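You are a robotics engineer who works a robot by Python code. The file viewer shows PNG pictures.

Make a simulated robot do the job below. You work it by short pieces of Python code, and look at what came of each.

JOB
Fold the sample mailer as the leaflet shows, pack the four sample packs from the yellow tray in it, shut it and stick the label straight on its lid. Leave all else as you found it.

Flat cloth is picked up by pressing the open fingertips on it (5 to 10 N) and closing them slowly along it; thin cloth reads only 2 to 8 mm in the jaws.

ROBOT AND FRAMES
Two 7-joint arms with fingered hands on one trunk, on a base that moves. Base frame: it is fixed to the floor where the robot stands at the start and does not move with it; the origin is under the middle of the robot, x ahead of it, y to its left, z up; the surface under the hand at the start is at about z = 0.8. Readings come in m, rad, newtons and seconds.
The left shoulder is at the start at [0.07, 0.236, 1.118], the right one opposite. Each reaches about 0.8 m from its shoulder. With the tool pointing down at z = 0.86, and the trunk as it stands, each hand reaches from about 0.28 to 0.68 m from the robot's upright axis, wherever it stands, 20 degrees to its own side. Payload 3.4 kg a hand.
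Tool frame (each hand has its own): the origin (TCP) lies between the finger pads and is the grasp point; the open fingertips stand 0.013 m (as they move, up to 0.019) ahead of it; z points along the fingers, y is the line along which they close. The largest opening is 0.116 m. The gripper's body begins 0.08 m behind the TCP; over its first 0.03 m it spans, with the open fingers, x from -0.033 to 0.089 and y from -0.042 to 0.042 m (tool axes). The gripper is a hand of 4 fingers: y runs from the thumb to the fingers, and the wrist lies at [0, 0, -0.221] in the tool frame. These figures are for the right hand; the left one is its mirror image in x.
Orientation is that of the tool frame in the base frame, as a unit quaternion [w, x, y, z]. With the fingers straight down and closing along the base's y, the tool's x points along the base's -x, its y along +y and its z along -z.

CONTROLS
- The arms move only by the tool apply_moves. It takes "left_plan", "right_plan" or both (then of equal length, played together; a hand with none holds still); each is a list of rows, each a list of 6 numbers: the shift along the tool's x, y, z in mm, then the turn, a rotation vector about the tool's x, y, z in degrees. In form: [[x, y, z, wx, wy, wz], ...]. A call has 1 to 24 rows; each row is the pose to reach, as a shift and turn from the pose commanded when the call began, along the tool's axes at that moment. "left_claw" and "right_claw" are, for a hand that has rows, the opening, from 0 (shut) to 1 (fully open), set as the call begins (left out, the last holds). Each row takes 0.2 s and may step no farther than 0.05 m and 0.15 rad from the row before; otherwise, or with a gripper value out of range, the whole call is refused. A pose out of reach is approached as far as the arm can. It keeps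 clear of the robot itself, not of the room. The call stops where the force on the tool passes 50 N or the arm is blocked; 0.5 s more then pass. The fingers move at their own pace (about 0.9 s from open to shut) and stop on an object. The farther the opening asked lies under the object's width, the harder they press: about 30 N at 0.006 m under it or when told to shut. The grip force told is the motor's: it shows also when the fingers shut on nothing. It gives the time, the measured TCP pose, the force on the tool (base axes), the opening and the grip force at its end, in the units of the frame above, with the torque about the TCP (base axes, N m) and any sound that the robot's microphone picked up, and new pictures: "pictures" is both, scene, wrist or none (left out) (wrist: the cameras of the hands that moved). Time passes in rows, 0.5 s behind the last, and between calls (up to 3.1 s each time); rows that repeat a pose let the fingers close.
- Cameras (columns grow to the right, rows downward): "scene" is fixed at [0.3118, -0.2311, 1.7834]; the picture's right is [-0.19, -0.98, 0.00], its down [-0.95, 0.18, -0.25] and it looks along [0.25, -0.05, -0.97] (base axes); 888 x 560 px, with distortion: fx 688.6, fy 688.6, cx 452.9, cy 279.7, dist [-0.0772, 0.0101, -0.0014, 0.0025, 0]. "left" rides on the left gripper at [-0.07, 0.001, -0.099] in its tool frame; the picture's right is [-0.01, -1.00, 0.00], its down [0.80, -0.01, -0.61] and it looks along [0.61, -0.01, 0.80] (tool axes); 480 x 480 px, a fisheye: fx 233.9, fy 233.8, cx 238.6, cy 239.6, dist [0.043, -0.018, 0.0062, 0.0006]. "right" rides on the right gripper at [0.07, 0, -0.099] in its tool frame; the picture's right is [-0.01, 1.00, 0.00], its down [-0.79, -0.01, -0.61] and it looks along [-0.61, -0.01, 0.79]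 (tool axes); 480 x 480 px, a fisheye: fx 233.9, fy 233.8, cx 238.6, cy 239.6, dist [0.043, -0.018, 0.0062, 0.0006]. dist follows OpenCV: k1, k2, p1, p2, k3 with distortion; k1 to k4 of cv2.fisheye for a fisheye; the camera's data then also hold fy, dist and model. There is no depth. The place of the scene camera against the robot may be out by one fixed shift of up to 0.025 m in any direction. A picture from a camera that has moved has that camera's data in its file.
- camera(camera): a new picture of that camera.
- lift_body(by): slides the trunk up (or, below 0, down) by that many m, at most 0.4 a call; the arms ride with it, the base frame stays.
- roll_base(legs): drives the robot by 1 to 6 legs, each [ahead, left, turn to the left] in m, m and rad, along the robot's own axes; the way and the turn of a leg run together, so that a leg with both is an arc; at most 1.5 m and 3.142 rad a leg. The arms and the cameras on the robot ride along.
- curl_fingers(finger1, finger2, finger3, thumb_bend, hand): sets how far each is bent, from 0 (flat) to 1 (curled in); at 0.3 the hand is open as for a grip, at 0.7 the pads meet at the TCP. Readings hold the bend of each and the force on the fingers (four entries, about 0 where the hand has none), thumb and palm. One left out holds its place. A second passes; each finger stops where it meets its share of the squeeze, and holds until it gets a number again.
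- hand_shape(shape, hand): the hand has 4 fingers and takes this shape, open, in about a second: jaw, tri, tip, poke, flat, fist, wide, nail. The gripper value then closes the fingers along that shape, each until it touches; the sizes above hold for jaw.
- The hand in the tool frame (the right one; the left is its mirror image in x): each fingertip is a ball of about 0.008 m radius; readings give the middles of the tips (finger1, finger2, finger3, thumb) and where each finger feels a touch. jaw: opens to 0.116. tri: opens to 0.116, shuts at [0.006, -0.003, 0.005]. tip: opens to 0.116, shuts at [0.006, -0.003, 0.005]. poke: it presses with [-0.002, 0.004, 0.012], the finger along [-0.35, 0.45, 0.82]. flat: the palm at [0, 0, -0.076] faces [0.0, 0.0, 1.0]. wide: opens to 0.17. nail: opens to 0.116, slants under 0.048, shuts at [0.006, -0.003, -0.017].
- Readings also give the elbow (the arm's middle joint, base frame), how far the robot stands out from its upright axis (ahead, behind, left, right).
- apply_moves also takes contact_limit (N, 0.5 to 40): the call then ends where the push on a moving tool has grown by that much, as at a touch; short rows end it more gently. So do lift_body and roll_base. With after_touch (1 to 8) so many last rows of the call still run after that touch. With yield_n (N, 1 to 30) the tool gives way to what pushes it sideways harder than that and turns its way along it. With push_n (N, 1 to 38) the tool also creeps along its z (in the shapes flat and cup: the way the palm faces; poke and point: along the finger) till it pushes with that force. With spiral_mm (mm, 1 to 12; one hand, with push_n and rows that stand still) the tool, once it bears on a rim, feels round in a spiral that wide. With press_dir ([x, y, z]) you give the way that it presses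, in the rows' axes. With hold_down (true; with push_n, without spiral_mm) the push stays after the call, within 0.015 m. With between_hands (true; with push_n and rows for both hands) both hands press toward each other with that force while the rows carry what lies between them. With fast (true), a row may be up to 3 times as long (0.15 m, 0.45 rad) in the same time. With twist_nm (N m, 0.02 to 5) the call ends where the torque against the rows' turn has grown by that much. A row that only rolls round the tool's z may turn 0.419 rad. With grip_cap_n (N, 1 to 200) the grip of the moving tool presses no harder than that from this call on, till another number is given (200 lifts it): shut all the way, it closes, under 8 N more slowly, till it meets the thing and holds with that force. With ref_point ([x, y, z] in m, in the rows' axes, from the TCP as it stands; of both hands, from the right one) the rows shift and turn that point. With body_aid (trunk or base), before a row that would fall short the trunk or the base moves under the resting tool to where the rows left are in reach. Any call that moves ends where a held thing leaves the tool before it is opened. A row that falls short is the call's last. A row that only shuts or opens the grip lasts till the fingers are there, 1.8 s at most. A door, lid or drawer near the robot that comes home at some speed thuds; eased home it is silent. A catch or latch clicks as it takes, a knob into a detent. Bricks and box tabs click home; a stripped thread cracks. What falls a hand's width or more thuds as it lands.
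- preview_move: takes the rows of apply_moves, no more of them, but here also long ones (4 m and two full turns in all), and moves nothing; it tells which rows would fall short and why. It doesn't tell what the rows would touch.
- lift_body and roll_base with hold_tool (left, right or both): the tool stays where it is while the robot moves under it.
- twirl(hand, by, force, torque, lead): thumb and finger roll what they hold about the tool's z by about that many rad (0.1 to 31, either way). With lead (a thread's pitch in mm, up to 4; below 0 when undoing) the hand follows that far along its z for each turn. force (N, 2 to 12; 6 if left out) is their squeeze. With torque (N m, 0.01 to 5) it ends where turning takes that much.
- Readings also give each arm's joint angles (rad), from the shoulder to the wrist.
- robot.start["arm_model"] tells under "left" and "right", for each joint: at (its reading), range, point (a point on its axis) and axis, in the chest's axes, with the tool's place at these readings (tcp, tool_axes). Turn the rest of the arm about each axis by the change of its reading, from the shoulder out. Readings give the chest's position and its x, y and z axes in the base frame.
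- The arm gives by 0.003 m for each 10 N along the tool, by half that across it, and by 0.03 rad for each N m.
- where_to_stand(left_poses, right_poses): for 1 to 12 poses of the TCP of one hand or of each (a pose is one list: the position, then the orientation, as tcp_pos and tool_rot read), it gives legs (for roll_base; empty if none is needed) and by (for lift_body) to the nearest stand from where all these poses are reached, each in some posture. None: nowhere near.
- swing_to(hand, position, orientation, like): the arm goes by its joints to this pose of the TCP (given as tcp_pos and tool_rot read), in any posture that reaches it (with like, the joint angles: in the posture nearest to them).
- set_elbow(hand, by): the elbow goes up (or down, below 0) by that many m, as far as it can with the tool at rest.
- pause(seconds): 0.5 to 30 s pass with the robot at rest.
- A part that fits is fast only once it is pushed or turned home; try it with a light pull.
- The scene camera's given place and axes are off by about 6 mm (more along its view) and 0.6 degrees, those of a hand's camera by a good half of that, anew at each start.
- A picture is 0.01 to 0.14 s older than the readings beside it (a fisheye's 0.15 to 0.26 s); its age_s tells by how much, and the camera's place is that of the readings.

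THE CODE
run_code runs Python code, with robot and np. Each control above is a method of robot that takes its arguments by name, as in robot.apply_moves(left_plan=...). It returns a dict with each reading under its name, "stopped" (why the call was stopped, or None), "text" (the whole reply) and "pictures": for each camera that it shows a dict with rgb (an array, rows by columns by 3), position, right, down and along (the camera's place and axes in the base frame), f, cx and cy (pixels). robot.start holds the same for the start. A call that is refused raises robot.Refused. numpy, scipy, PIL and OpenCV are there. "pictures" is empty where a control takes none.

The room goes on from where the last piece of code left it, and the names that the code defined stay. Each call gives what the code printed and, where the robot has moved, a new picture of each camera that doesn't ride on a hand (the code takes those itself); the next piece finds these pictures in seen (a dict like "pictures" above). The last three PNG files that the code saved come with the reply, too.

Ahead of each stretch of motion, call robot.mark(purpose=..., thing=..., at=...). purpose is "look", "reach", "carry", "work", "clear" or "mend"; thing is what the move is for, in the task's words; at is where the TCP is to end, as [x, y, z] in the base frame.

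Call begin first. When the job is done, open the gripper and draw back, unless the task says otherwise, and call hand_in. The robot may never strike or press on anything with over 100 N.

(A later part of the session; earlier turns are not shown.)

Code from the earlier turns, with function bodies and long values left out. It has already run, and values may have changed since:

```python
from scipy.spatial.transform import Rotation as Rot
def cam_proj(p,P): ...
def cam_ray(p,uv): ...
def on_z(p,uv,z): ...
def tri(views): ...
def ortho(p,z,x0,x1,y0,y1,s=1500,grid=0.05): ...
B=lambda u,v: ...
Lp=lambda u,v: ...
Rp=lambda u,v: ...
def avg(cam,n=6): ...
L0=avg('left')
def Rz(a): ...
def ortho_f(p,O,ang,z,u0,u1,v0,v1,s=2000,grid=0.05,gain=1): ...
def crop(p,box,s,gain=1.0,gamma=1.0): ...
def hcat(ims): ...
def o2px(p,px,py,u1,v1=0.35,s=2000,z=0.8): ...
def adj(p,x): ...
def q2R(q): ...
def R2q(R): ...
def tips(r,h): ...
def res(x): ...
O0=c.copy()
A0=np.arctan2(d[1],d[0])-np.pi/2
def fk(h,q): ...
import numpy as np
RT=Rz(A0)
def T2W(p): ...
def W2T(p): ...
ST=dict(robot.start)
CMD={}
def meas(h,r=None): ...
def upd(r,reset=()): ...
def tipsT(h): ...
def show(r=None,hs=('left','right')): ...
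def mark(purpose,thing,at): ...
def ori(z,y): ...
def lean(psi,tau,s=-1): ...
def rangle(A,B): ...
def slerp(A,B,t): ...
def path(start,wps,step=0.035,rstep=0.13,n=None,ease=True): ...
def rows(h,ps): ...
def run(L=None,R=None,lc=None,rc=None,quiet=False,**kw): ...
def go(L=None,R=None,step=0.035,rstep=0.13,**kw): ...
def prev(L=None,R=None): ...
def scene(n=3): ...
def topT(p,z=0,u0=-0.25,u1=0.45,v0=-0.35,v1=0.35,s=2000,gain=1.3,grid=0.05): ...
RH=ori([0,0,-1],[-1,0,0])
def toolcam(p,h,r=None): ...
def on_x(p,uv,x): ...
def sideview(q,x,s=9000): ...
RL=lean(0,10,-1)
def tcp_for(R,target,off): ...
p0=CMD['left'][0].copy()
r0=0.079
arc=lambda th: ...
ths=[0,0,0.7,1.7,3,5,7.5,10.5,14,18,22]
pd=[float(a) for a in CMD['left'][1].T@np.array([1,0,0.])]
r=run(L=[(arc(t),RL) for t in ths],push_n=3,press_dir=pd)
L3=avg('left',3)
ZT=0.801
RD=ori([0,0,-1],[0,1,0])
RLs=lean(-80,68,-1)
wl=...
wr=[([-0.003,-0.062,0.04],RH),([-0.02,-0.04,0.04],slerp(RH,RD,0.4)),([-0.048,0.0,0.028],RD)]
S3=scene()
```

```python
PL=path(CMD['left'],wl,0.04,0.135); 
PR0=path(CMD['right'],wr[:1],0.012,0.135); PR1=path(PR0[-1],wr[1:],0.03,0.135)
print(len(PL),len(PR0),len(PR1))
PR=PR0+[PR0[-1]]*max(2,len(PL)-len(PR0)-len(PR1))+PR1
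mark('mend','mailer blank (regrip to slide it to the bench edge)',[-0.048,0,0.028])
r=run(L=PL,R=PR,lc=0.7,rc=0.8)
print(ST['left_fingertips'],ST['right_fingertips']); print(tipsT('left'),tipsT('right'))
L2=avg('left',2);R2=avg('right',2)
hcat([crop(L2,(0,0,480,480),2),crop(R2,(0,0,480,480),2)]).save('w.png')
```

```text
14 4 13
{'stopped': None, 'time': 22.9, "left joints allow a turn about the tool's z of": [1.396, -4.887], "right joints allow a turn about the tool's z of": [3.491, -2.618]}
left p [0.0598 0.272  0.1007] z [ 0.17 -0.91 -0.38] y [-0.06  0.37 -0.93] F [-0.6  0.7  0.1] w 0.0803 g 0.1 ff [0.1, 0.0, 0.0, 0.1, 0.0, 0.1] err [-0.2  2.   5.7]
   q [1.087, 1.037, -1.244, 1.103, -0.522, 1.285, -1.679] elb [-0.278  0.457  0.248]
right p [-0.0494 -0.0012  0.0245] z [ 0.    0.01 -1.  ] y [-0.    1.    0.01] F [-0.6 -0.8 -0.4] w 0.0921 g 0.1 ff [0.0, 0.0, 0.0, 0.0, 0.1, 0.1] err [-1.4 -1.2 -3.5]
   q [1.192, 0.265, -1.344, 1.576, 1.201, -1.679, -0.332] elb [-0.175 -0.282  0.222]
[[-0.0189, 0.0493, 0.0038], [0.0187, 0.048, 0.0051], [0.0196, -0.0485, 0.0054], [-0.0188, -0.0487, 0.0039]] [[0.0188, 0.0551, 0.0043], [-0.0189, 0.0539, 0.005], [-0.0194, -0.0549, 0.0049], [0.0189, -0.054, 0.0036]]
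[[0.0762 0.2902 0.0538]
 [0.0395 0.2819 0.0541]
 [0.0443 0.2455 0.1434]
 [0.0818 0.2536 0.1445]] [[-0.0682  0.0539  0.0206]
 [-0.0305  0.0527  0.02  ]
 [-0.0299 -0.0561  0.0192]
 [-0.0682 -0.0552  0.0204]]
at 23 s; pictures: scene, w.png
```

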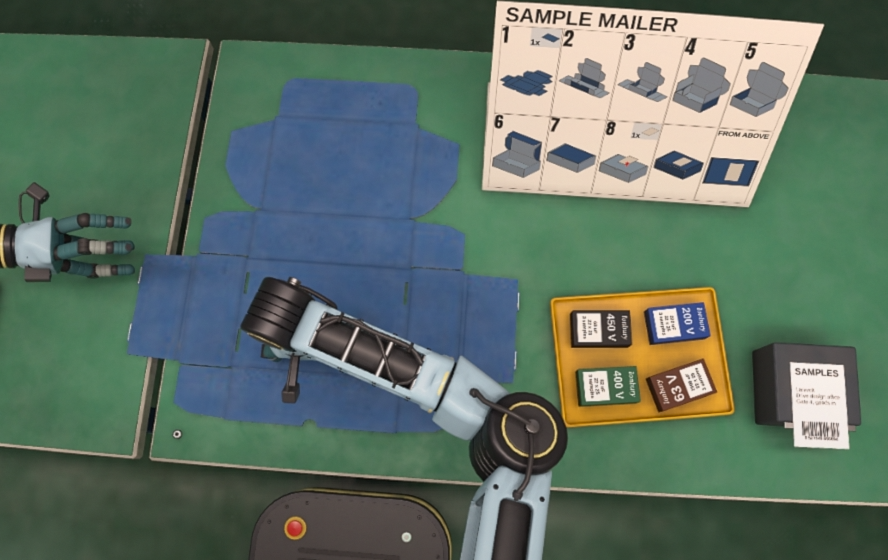

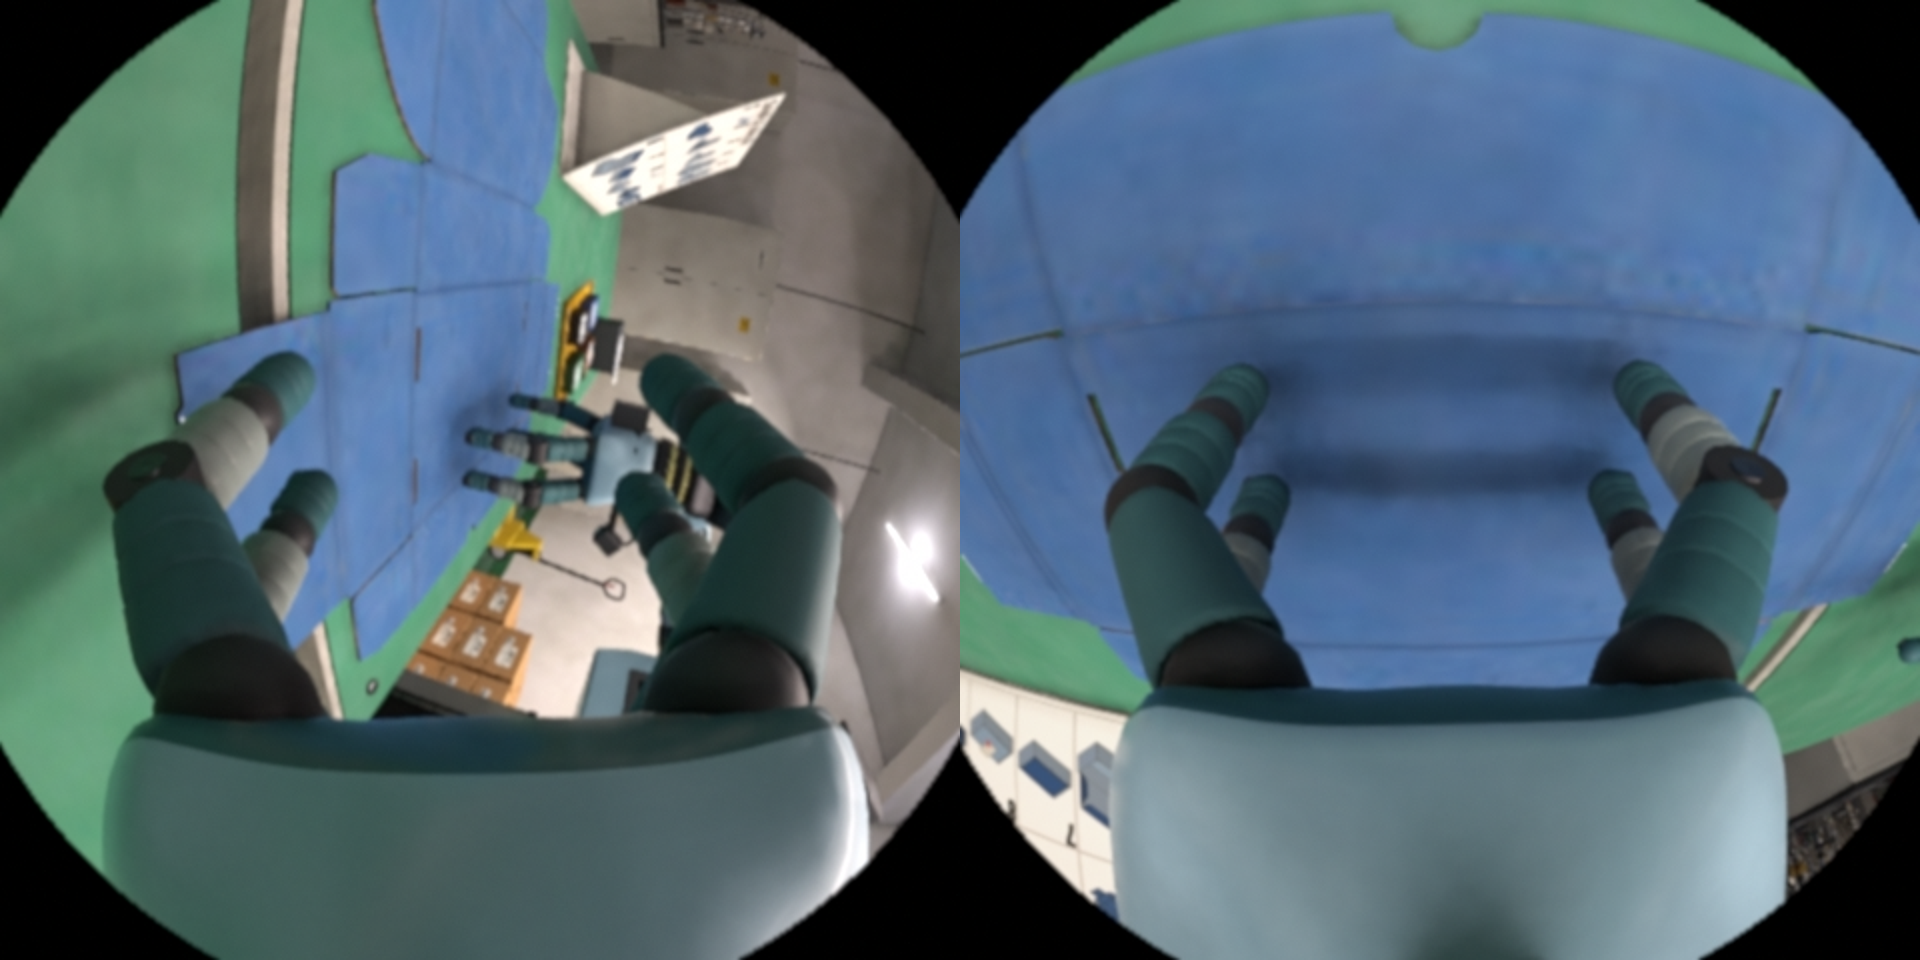

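```python
mark('carry','mailer blank',[-0.095,0,0.015])
r=run(R=[(np.array([-0.048,0,z]),RD) for z in np.arange(0.024,0.008,-0.002)],contact_limit=2)
p0=CMD['right'][0].copy(); CMD['right']=(p0,RD)
r=run(R=[(p0+[-d,0,0],RD) for d in (0,0,0.005,0.015,0.028,0.04,0.046)],push_n=5)
print(ST.get('right_touch'),ST['right_torque'])
S3=scene(); topT(S3,0.002,-0.35,0.45,s=1500).save('a.png')
```

```text
{'stopped': "stopped in row 7 (right hand): the force on the tool changed by as much as was asked; the commanded pose now lies on the row's line, as far along as the tool got", 'time': 24.7, "right joints allow a turn about the tool's z of": [3.491, -2.618], 'stopped in row 7 (right hand)': "the force on the tool changed by as much as was asked; the commanded pose now lies on the row's line, as far along as the tool got"}
right p [-0.049  -0.0008  0.0142] z [ 0.    0.01 -1.  ] y [-0.    1.    0.01] F [-0.6  1.2 -0.7] w 0.0917 g 0.1 ff [0.0, 0.0, 0.0, 0.0, 0.1, 0.1] err [0. 0. 0.]
   q [1.176, 0.262, -1.354, 1.564, 1.185, -1.662, -0.337] elb [-0.178 -0.282  0.22 ]
{'stopped': None, 'time': 26.5, "right joints allow a turn about the tool's z of": [3.316, -2.793]}
right p [-0.0929 -0.0006  0.0136] z [ 0.  0. -1.] y [-0.  1.  0.] F [1.9 0.3 4.8] w 0.0916 g 0.1 ff [0.8, 0.5, 0.4, 0.0, 2.7, 0.0] err [0. 0. 0.]
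   q [1.136, 0.311, -1.368, 1.752, 1.166, -1.695, -0.206] elb [-0.184 -0.293  0.21 ]
[[0.0198, 0.0554, 0.0123], [-0.0189, 0.0547, 0.012], [-0.0187, -0.0549, 0.012], [0.0192, -0.0599, 0.0121]] [-0.11, 0.03, 0.06]
at 27 s; pictures: scene, a.png
```

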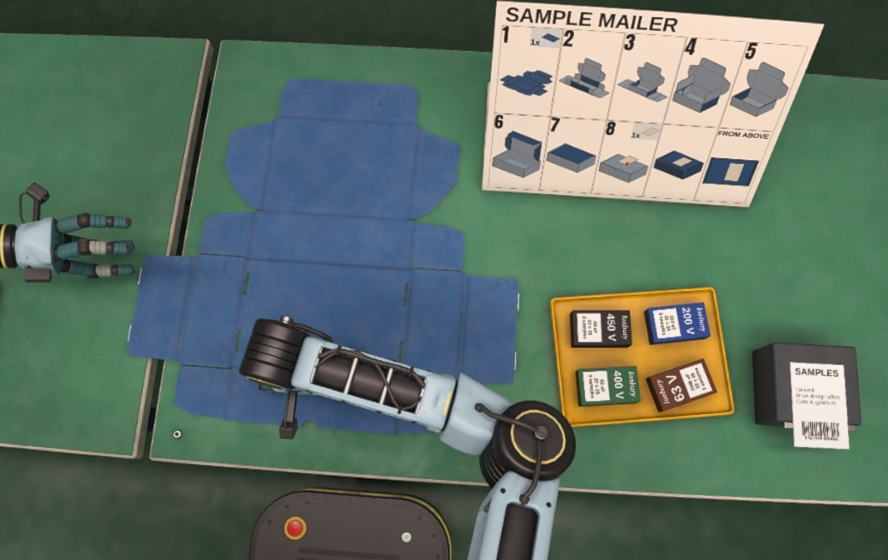

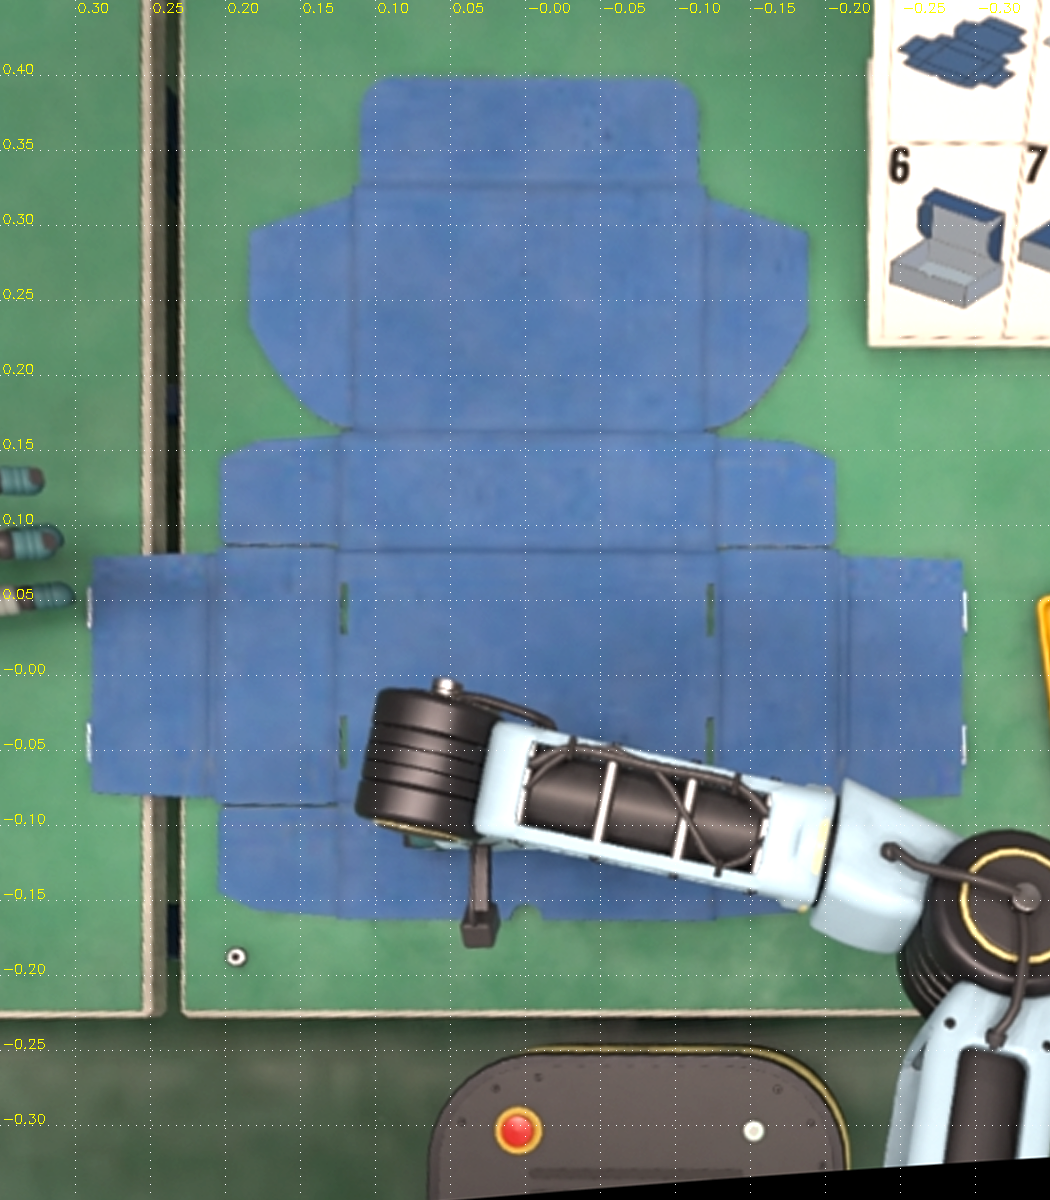

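```python
mark('mend','mailer blank (slide it on the pads)',[-0.075,0,0.014])
p0=CMD['right'][0].copy()
r=run(R=[(np.array(p),RD) for p in([-0.092,0,0.019],[-0.078,0,0.022],[-0.058,0,0.022],[-0.048,0,0.018],[-0.047,0,0.016])],rc=1.0)
p0=np.array([-0.047,0,0.0145])
r=run(R=[(p0+[-d,0,0],RD) for d in (0,0,0,0.003,0.010,0.02,0.027)],push_n=5)
print(ST.get('right_touch'),ST['right_fingertips'],ST['right_torque'])
S3=scene(); topT(S3,0.002,-0.35,0.45,s=1500).save('a.png')
```

```text
{'stopped': None, 'time': 27.8, "right joints allow a turn about the tool's z of": [3.491, -2.618]}
right p [-0.0478 -0.0016  0.0151] z [-0.01 -0.   -1.  ] y [-0.  1. -0.] F [-0.4  0.4 -0.1] w 0.1152 g 0.0 ff [0.0, 0.3, 0.1, 0.1, 0.0, 0.0] err [-0.8 -1.6 -0.9]
   q [1.171, 0.253, -1.346, 1.548, 1.185, -1.676, -0.347] elb [-0.176 -0.278  0.216]
{'stopped': None, 'time': 29.9, "right joints allow a turn about the tool's z of": [3.491, -2.793]}
right p [-0.0749  0.0005  0.0131] z [-0.  0. -1.] y [-0.  1.  0.] F [ 3.  -0.2  5.4] w 0.1154 g 0.1 ff [1.8, 1.2, 1.2, 0.0, 1.4, 0.1] err [0. 0. 0.]
   q [1.143, 0.286, -1.353, 1.667, 1.169, -1.689, -0.269] elb [-0.183 -0.288  0.213]
[[0.0195, 0.0674, 0.0113], [-0.0187, 0.0659, 0.0107], [-0.0193, -0.0671, 0.0114], [0.0187, -0.0659, 0.0103]] [[0.0192, 0.067, 0.0047], [-0.0194, 0.0655, 0.004], [-0.0191, -0.067, 0.0039], [0.0182, -0.0656, 0.0047]] [0.02, -0.04, -0.01]
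at 30 s; pictures: scene, a.png
```

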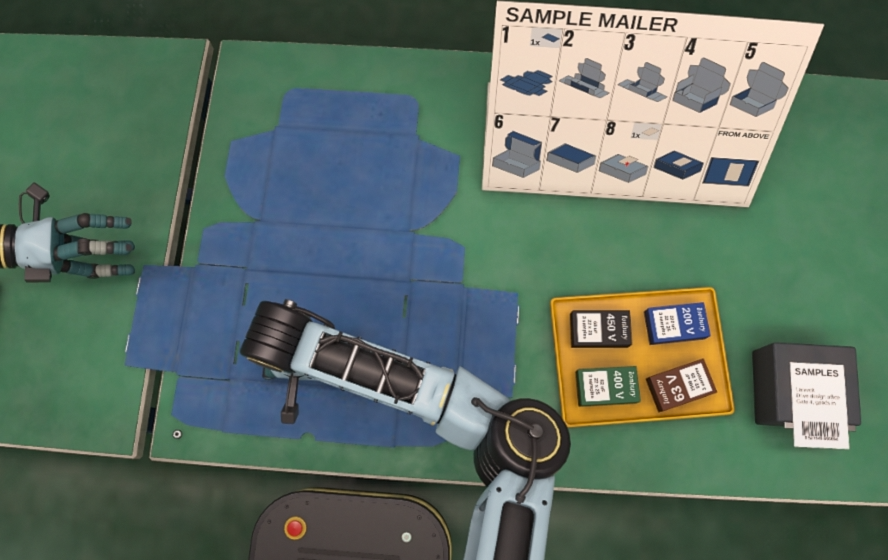

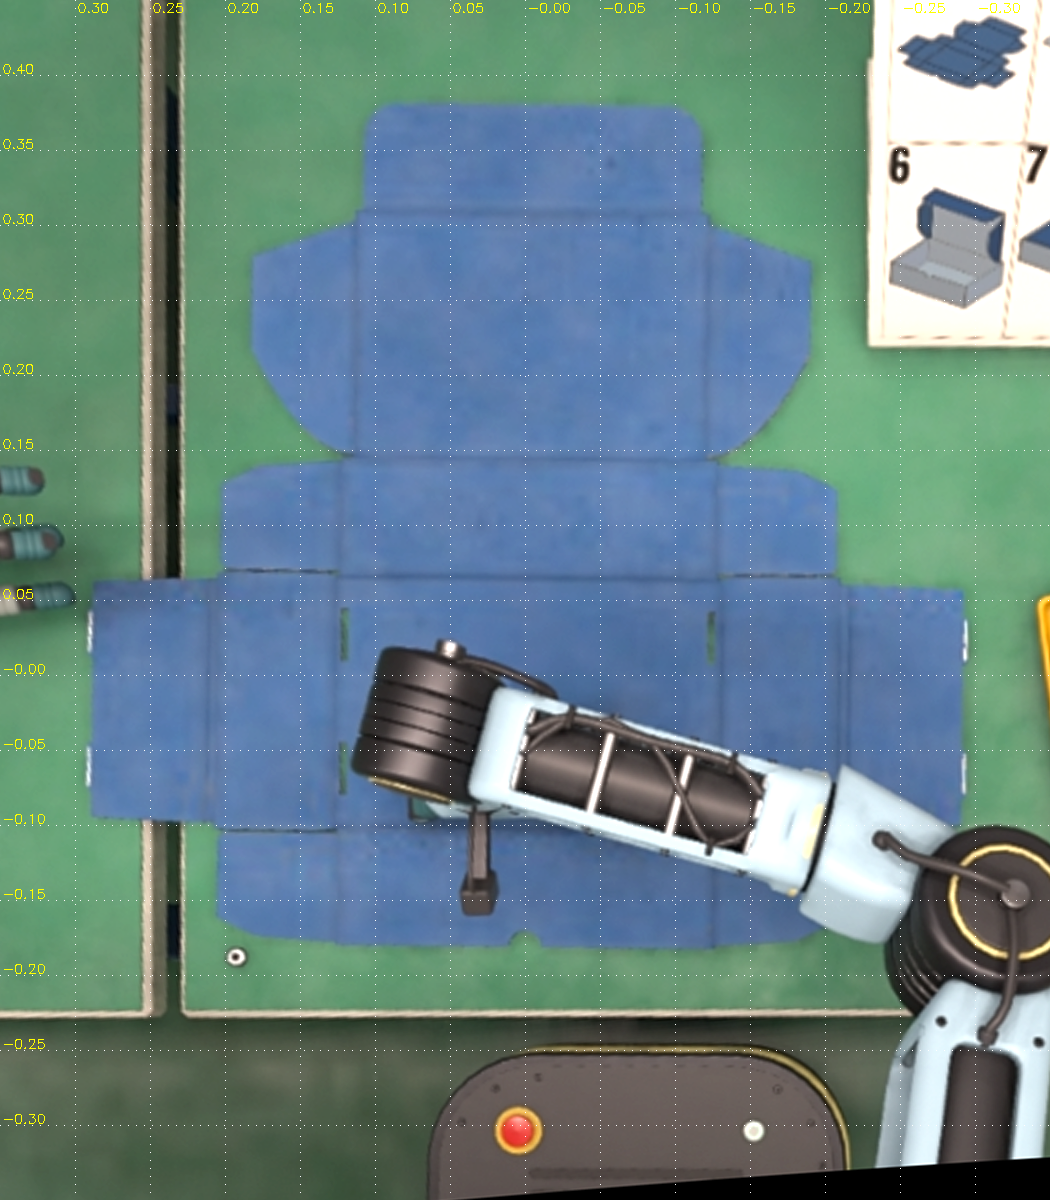

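```python
def bluemask(a):
    a=a.astype(int); return (a[...,2]>a[...,0]+35)&(a[...,2]>a[...,1]+15)
def far_edge(S):
    o=ortho_f(S,O0,A0,ZT+0.002,0.0,0.45,-0.1,0.1,2000,0); m=bluemask(o)
    vs=np.arange(40,360,10); us=[0.45-np.argmax(m[:,c])/2000 for c in vs]
    k=np.polyfit(0.1-vs/2000,us,1); return k[1],-np.degrees(k[0])
print(far_edge(S3))
mark('carry','mailer blank',[-0.232,0,0.0135])
p0=CMD['right'][0].copy(); p0[1]=0
r=run(R=[(p0+[-d,0,0],RD) for d in (0,0.005,0.014,0.026,0.036)],push_n=5)
S3=scene(); e=far_edge(S3); print(e)
if e[0]<0.355 and abs(e[1])<2.5:
    p0=CMD['right'][0].copy(); p0[1]=0; D=p0[0]+0.232
    r=run(R=[(p0+[-d*D,0,0],RD) for d in (0,0.06,0.17,0.31,0.46,0.61,0.75,0.87,0.96,1)],push_n=5)
    S3=scene(); print(far_edge(S3))
print(ST.get('right_touch'),ST['right_finger forces'])
topT(S3,0.002,-0.4,0.3,s=1800).save('a.png')
```

```text
(np.float64(0.37953519061583585), np.float64(-0.6258849814845683))
{'stopped': None, 'time': 31.5, "right joints allow a turn about the tool's z of": [3.316, -2.793]}
right p [-0.1103  0.      0.0142] z [ 0.  0. -1.] y [0.01 1.   0.  ] F [ 1.2 -0.6  5. ] w 0.1154 g 0.1 ff [1.3, 0.7, 1.0, 0.0, 1.2, 0.1] err [0. 0. 0.]
   q [1.11, 0.319, -1.363, 1.813, 1.154, -1.717, -0.154] elb [-0.187 -0.296  0.201]
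(np.float64(0.3491279325513198), np.float64(-1.0070867403417458))
{'stopped': None, 'time': 34.1, "right joints allow a turn about the tool's z of": [2.967, -3.316]}
right p [-0.2326 -0.0001  0.0134] z [ 0.  0. -1.] y [-0.  1.  0.] F [ 0.8 -0.1  4.7] w 0.1157 g 0.0 ff [0.8, 0.8, 1.4, 0.1, 1.3, 0.1] err [0. 0. 0.]
   q [1.005, 0.335, -1.45, 2.199, 1.082, -1.81, 0.19] elb [-0.203 -0.301  0.175]
(np.float64(0.31038132331378304), np.float64(-1.2874748109061824))
[[0.0161, 0.0663, 0.0122], [-0.0188, 0.0656, 0.0121], [-0.0189, -0.0653, 0.0102], [0.0182, -0.0664, 0.0105]] [0.8, 0.8, 1.4, 0.1, 1.3, 0.1]
at 34 s; pictures: scene, a.png
```

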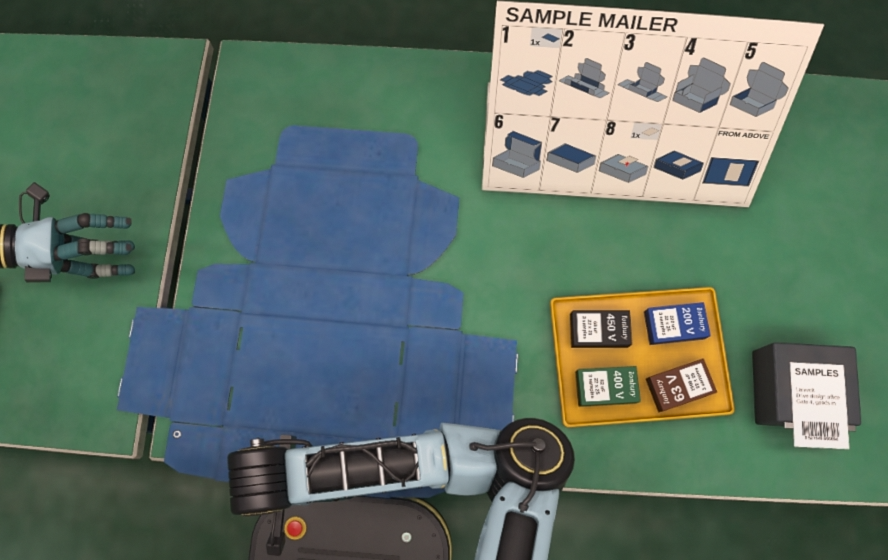

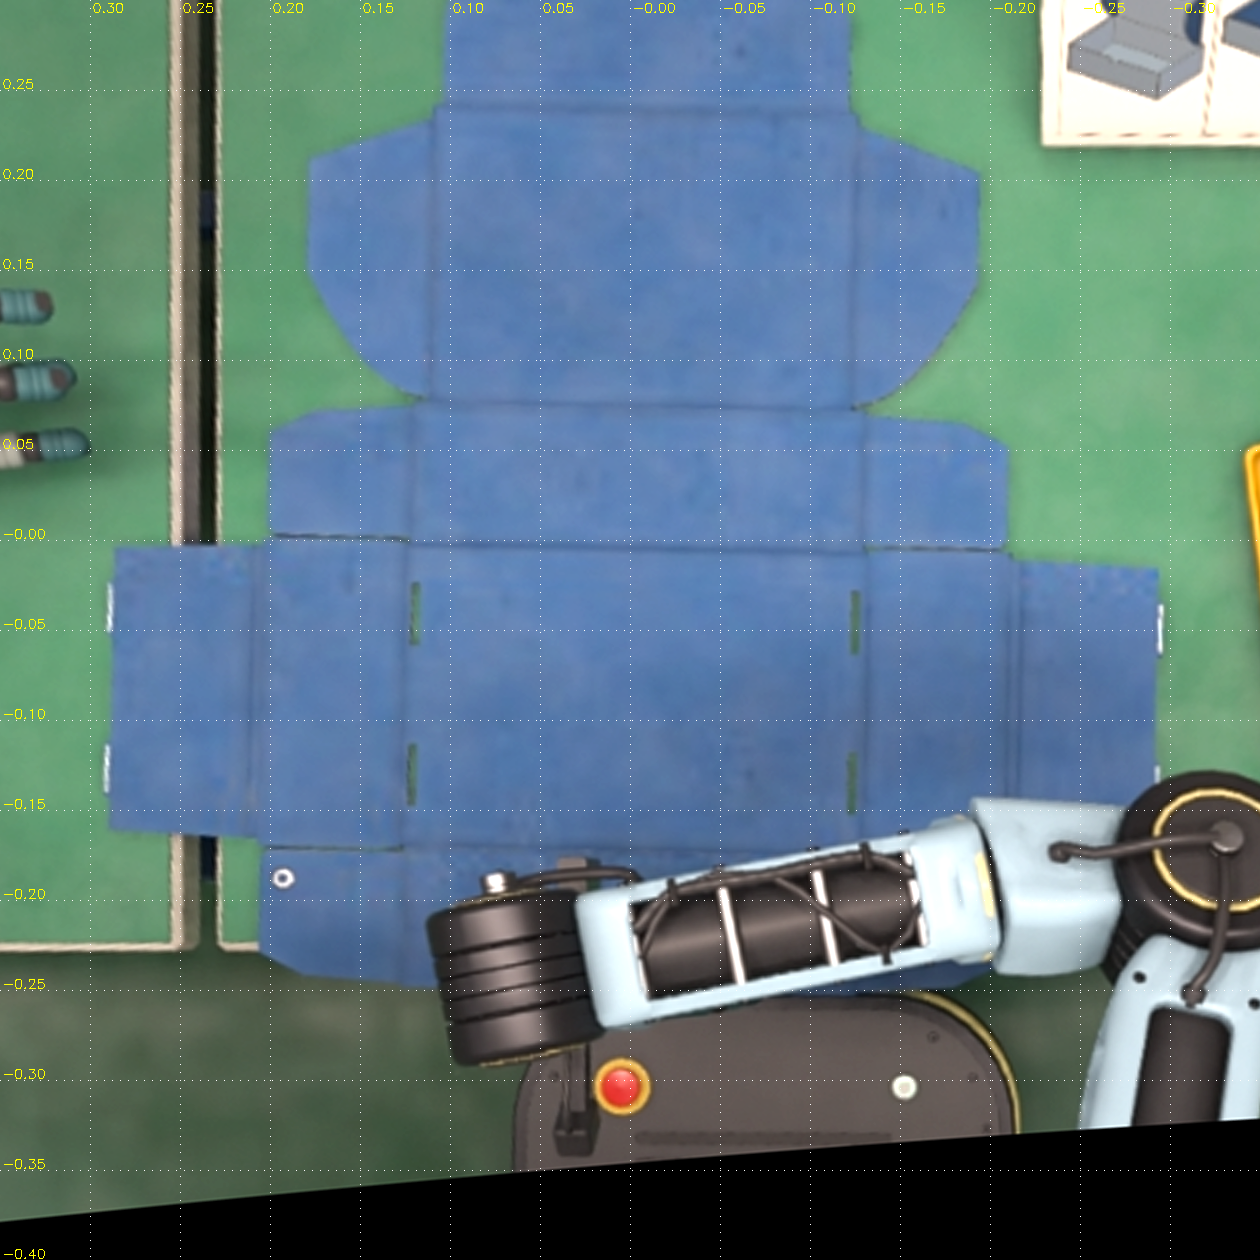

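```python
mark('carry','mailer blank',[-0.232,0,0.0135])
r=go(R=[([-0.229,0,0.024],RD),([-0.15,0,0.024],RD),([-0.139,0,0.016],RD)],step=0.03)
p0=np.array([-0.139,0,0.014])
r=run(R=[(p0,RD)]*3,push_n=10)
p0=CMD['right'][0].copy(); p0[1]=0; D=p0[0]+0.232
r=run(R=[(p0+[-d*D,0,0],RD) for d in np.r_[0,0.025,np.linspace(0.075,0.98,14),1]],push_n=10)
S3=scene(); print(far_edge(S3))
print(ST.get('right_touch'),ST['right_finger forces'])
topT(S3,0.002,-0.4,0.3,s=1800).save('a.png')
```

```text
{'stopped': None, 'time': 35.7, "right joints allow a turn about the tool's z of": [3.142, -2.967]}
right p [-0.1404  0.0012  0.0141] z [-0. -0. -1.] y [-0.  1. -0.] F [-1.6  0.3  2.4] w 0.1157 g 0.1 ff [0.5, 0.3, 0.7, 0.0, 0.8, 0.1] err [-1.4  1.2 -1.9]
   q [1.122, 0.339, -1.412, 1.911, 1.171, -1.707, -0.072] elb [-0.188 -0.299  0.208]
{'stopped': None, 'time': 36.8, "right joints allow a turn about the tool's z of": [3.142, -2.967]}
right p [-0.1389  0.0006  0.0134] z [ 0.  0. -1.] y [-0.  1.  0.] F [-0.4  1.1 11.3] w 0.1157 g 0.1 ff [2.2, 3.1, 2.5, 0.0, 3.1, 0.0] err [0. 0. 0.]
   q [1.121, 0.34, -1.414, 1.909, 1.166, -1.703, -0.073] elb [-0.192 -0.3    0.206]
{'stopped': None, 'time': 40.8, "right joints allow a turn about the tool's z of": [2.967, -3.316]}
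right p [-0.2292  0.0006  0.0134] z [ 0.  0. -1.] y [-0.  1.  0.] F [4.4 1.4 9.4] w 0.1155 g 0.1 ff [2.1, 1.6, 2.4, 0.0, 3.3, 0.0] err [0. 0. 0.]
   q [1.047, 0.339, -1.48, 2.19, 1.105, -1.775, 0.199] elb [-0.199 -0.301  0.185]
(np.float64(0.24661336143695023), np.float64(-0.6248348388981172))
[[0.018, 0.0661, 0.0116], [-0.0184, 0.0661, 0.0116], [-0.0186, -0.0656, 0.012], [0.0183, -0.0666, 0.0117]] [2.1, 1.6, 2.4, 0.0, 3.3, 0.0]
at 41 s; pictures: scene, a.png
```

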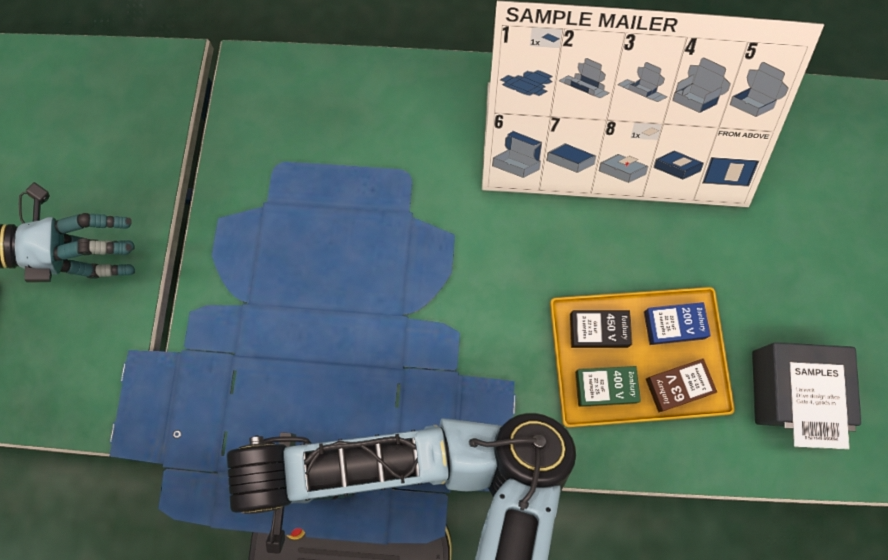

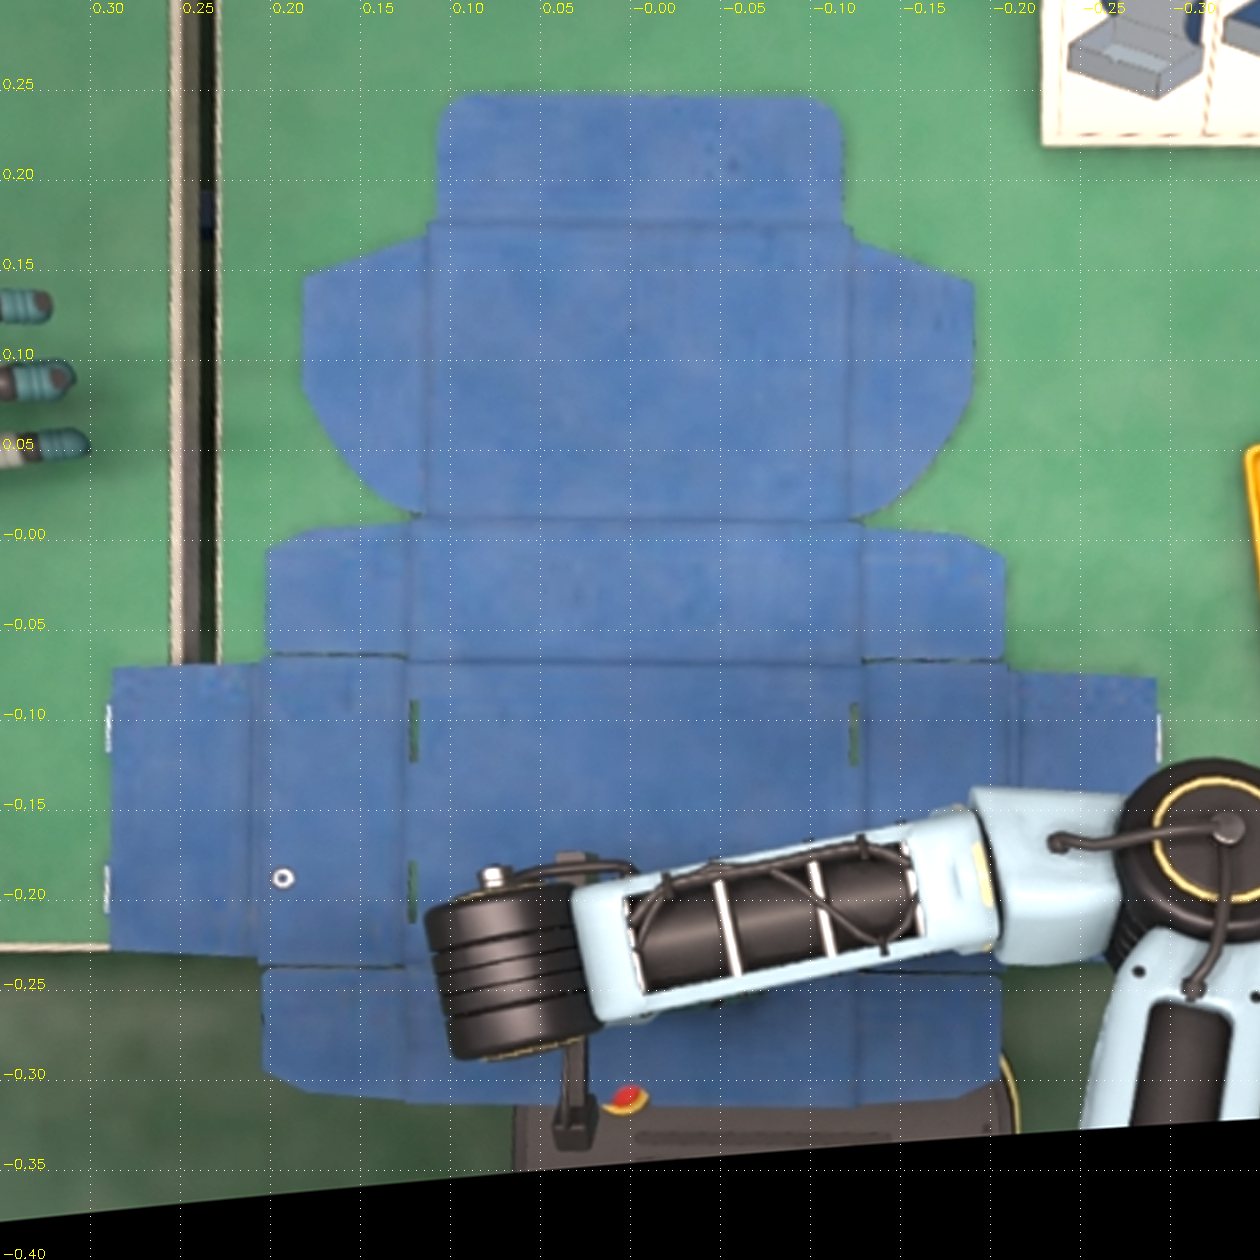

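```python
def Ry(d): return Rot.from_rotvec([0,np.radians(d),0]).as_matrix()
def Rx(d): return Rot.from_rotvec([np.radians(d),0,0]).as_matrix()
def Rzd(d): return Rz(np.radians(d))
def about(pose,pt,Rm): p,R=pose; pt=np.array(pt,float); return (pt+Rm@(p-pt),Rm@R)
OFFL=np.array([0,0.0485,0.0045])
mark('reach','mailer lid and back wall',tcp_for(RLs,[0.112,0.208,0.014],OFFL))
r=go(L=[(tcp_for(RLs,[0.112,0.208,0.014],OFFL),RLs)],step=0.025)
print(tipsT('left'))
P0R=(CMD['right'][0].copy(),RD)
mark('work','mailer blank (rock it on the bench edge)',about(P0R,[-0.2255,0,0.001],Ry(-6))[0])
r=run(R=[about(P0R,[-0.2255,0,0.001],Ry(-a)) for a in (1,2.5,4,5.3,6,6)],push_n=10,hold_down=True)
print(ST.get('right_touch'),ST['right_finger forces'],ST['right_torque'])
L2=avg('left',2);R2=avg('right',2)
hcat([crop(L2,(0,0,480,480),2),crop(R2,(0,0,480,480),2)]).save('w.png')
```

```text
{'stopped': None, 'time': 42.3, "left joints allow a turn about the tool's z of": [1.396, -5.061]}
left p [0.1164 0.1954 0.0658] z [ 0.16 -0.91 -0.38] y [-0.06  0.37 -0.93] F [-0.2  0.5  0.6] w 0.0803 g 0.0 ff [0.1, 0.0, 0.1, 0.1, 0.0, 0.1] err [1.9 1.2 5.1]
   q [1.121, 0.703, -1.26, 0.801, -0.588, 1.248, -1.703] elb [-0.219  0.392  0.229]
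[[0.1326 0.2136 0.0188]
 [0.0959 0.2053 0.0193]
 [0.1009 0.169  0.1086]
 [0.1385 0.177  0.1096]]
{'stopped': None, 'time': 43.8, "right joints allow a turn about the tool's z of": [2.793, -3.491]}
right p [-0.2323 -0.0003  0.0121] z [ 0.1   0.   -0.99] y [0. 1. 0.] F [3.4 0.5 9.4] w 0.1156 g 0.1 ff [2.7, 1.0, 1.5, 0.1, 4.1, 0.0] err [0. 0. 0.]
   q [1.056, 0.326, -1.531, 2.246, 1.004, -1.794, 0.265] elb [-0.195 -0.299  0.189]
[[0.0178, 0.0666, 0.011], [-0.0188, 0.0657, 0.0113], [-0.0171, -0.0655, 0.0114], [0.0184, -0.0658, 0.0112]] [2.7, 1.0, 1.5, 0.1, 4.1, 0.0] [-0.06, 0.05, 0.0]
at 44 s; pictures: scene, w.png
```

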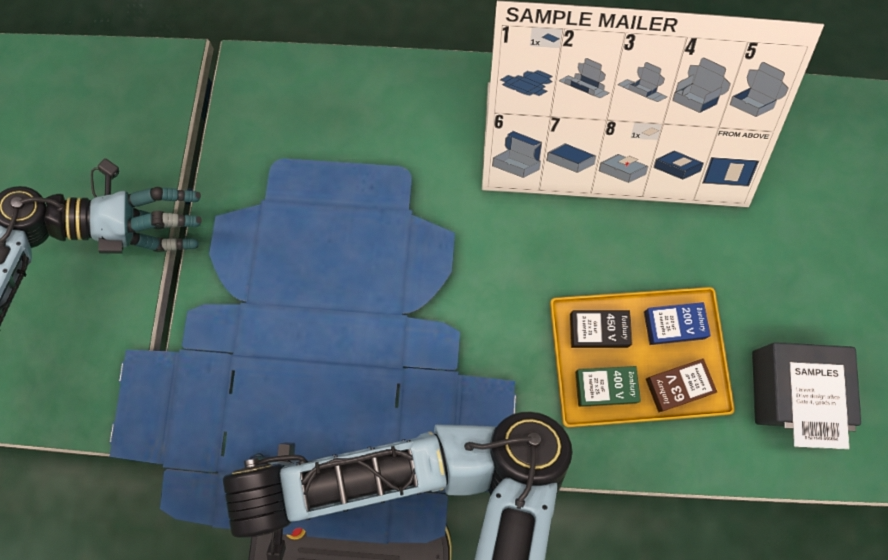

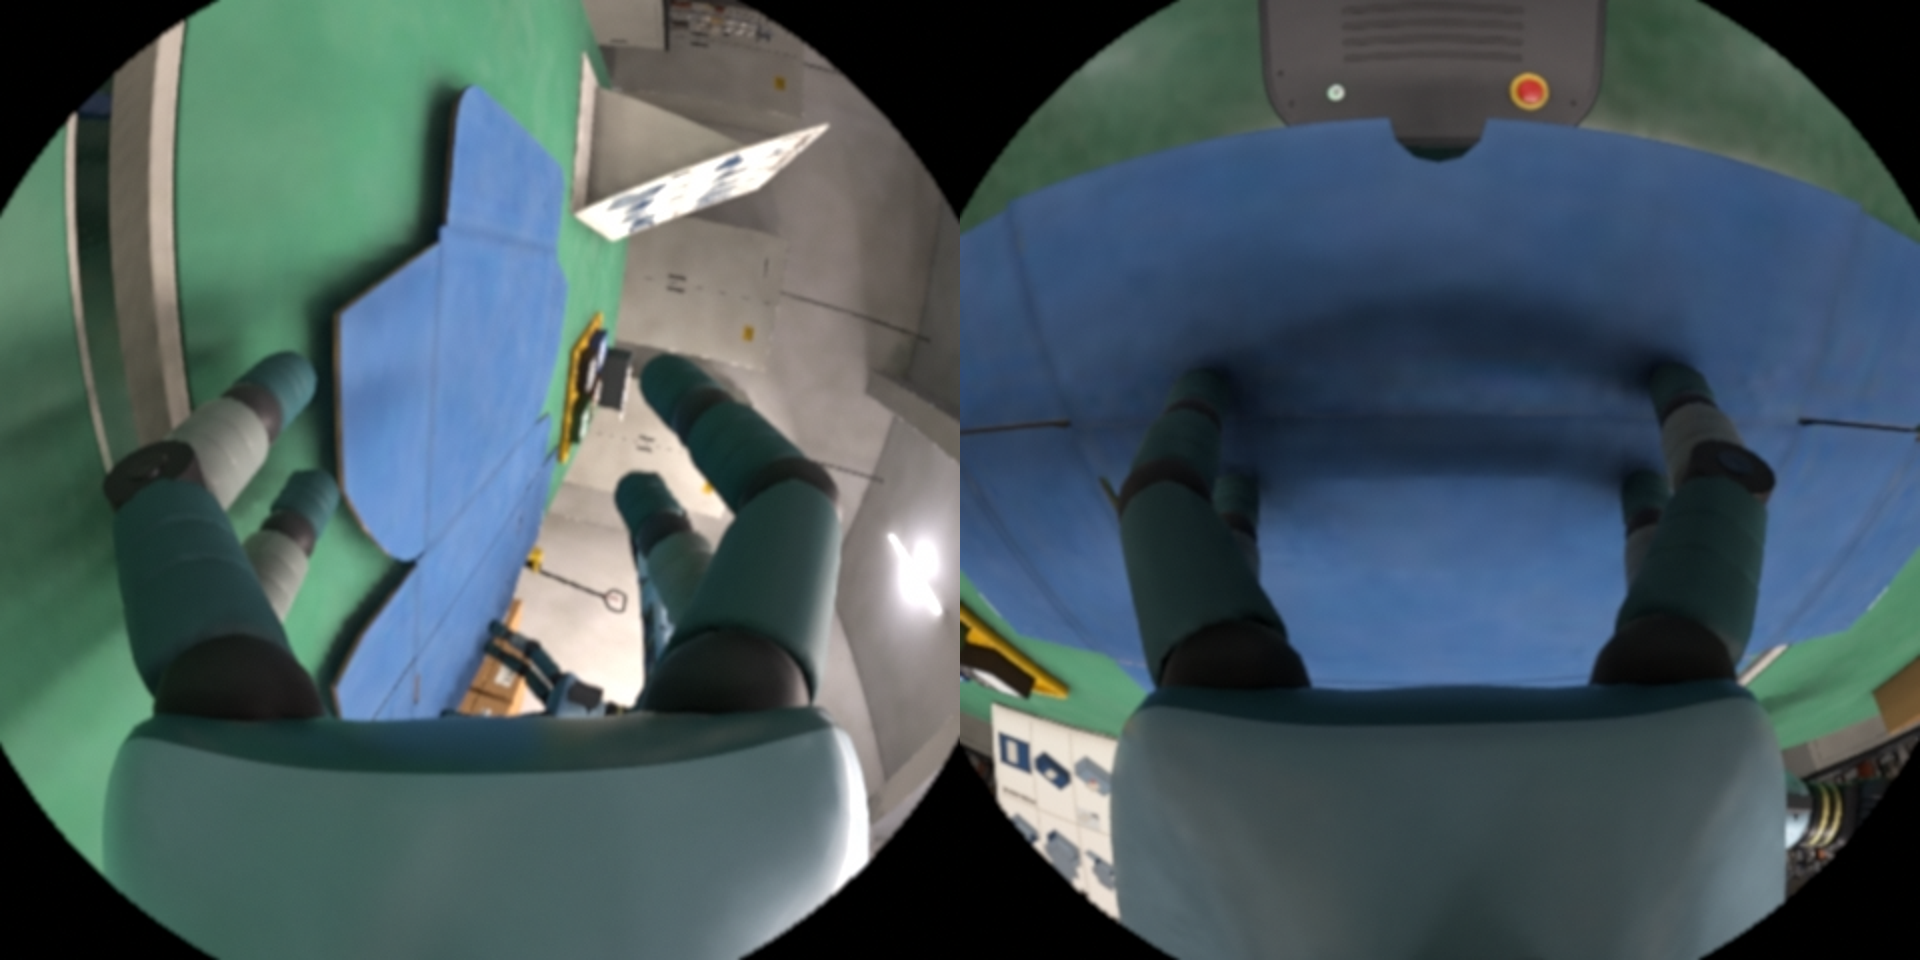

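```python
S3=scene(); L2=avg('left',3)
def on_v(p,uv,v):
    D=cam_ray(p,uv)@RT; c=W2T(p['position']); return c+D*((v-c[1])/D[:,1])[:,None]
def on_u(p,uv,u):
    D=cam_ray(p,uv)@RT; c=W2T(p['position']); return c+D*((u-c[0])/D[:,0])[:,None]
def on_zT(p,uv,z): return W2T(on_z(p,uv,ZT+z))
def triT(views): X,r=tri(views); return W2T(X),r
def projT(p,P): return cam_proj(p,[T2W(a) for a in np.reshape(P,(-1,3))])
print(on_v(L2,[Lp(340,316),Lp(343,480)],0.182), on_v(L2,[Lp(440,230),Lp(412,560)],0.116))
print(triT([(L2,Lp(340,316)),(S3,(215.5,216.5))]))
print(tipsT('left'))
```

```text
[[0.1483 0.182  0.0134]
 [0.0916 0.182  0.0117]] [[0.1772 0.116  0.0133]
 [0.0084 0.116  0.003 ]]
(array([0.1466, 0.1811, 0.012 ]), array([0.0017, 0.0017]))
[[0.1329 0.2135 0.019 ]
 [0.0962 0.2051 0.0193]
 [0.101  0.1688 0.1086]
 [0.1385 0.1769 0.1097]]
at 44 s; pictures: none, as the robot has not moved
```

```python
Pn=(CMD['right'][0].copy(),Ry(-6)@RD)
r=run(R=[about(Pn,[-0.2255,0,0.001],Ry(-a)) for a in (1.3,2.8,4,4)],push_n=10,hold_down=True)
mark('reach','mailer lid and back wall',tcp_for(RLs,[0.112,0.15,0.010],OFFL))
r=go(L=[(tcp_for(RLs,[0.112,0.200,0.0065],OFFL),RLs)],step=0.006)
print(tipsT('left'))
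L2=avg('left',2)
crop(L2,(0,0,480,480),2).save('w.png')
```

```text
{'stopped': None, 'time': 45.0, "right joints allow a turn about the tool's z of": [2.793, -3.491]}
right p [-0.2344 -0.0011  0.0123] z [ 0.17  0.   -0.98] y [0. 1. 0.] F [1.9 1.  9.5] w 0.1162 g 0.0 ff [3.5, 1.2, 1.0, 0.1, 3.3, 0.0] err [0. 0. 0.]
   q [1.065, 0.311, -1.574, 2.281, 0.927, -1.815, 0.314] elb [-0.195 -0.294  0.192]
{'stopped': None, 'time': 46.0, "left joints allow a turn about the tool's z of": [1.396, -5.061]}
left p [0.1159 0.187  0.0594] z [ 0.17 -0.91 -0.38] y [-0.06  0.37 -0.93] F [-0.4 -0.1  0.6] w 0.0803 g 0.1 ff [0.0, 0.0, 0.0, 0.0, 0.0, 0.0] err [1.5 0.8 6.2]
   q [1.108, 0.691, -1.262, 0.805, -0.59, 1.227, -1.709] elb [-0.216  0.389  0.224]
[[0.1323 0.2052 0.0125]
 [0.0956 0.1969 0.0128]
 [0.1004 0.1605 0.1021]
 [0.1379 0.1686 0.1032]]
at 46 s; pictures: scene, w.png
```

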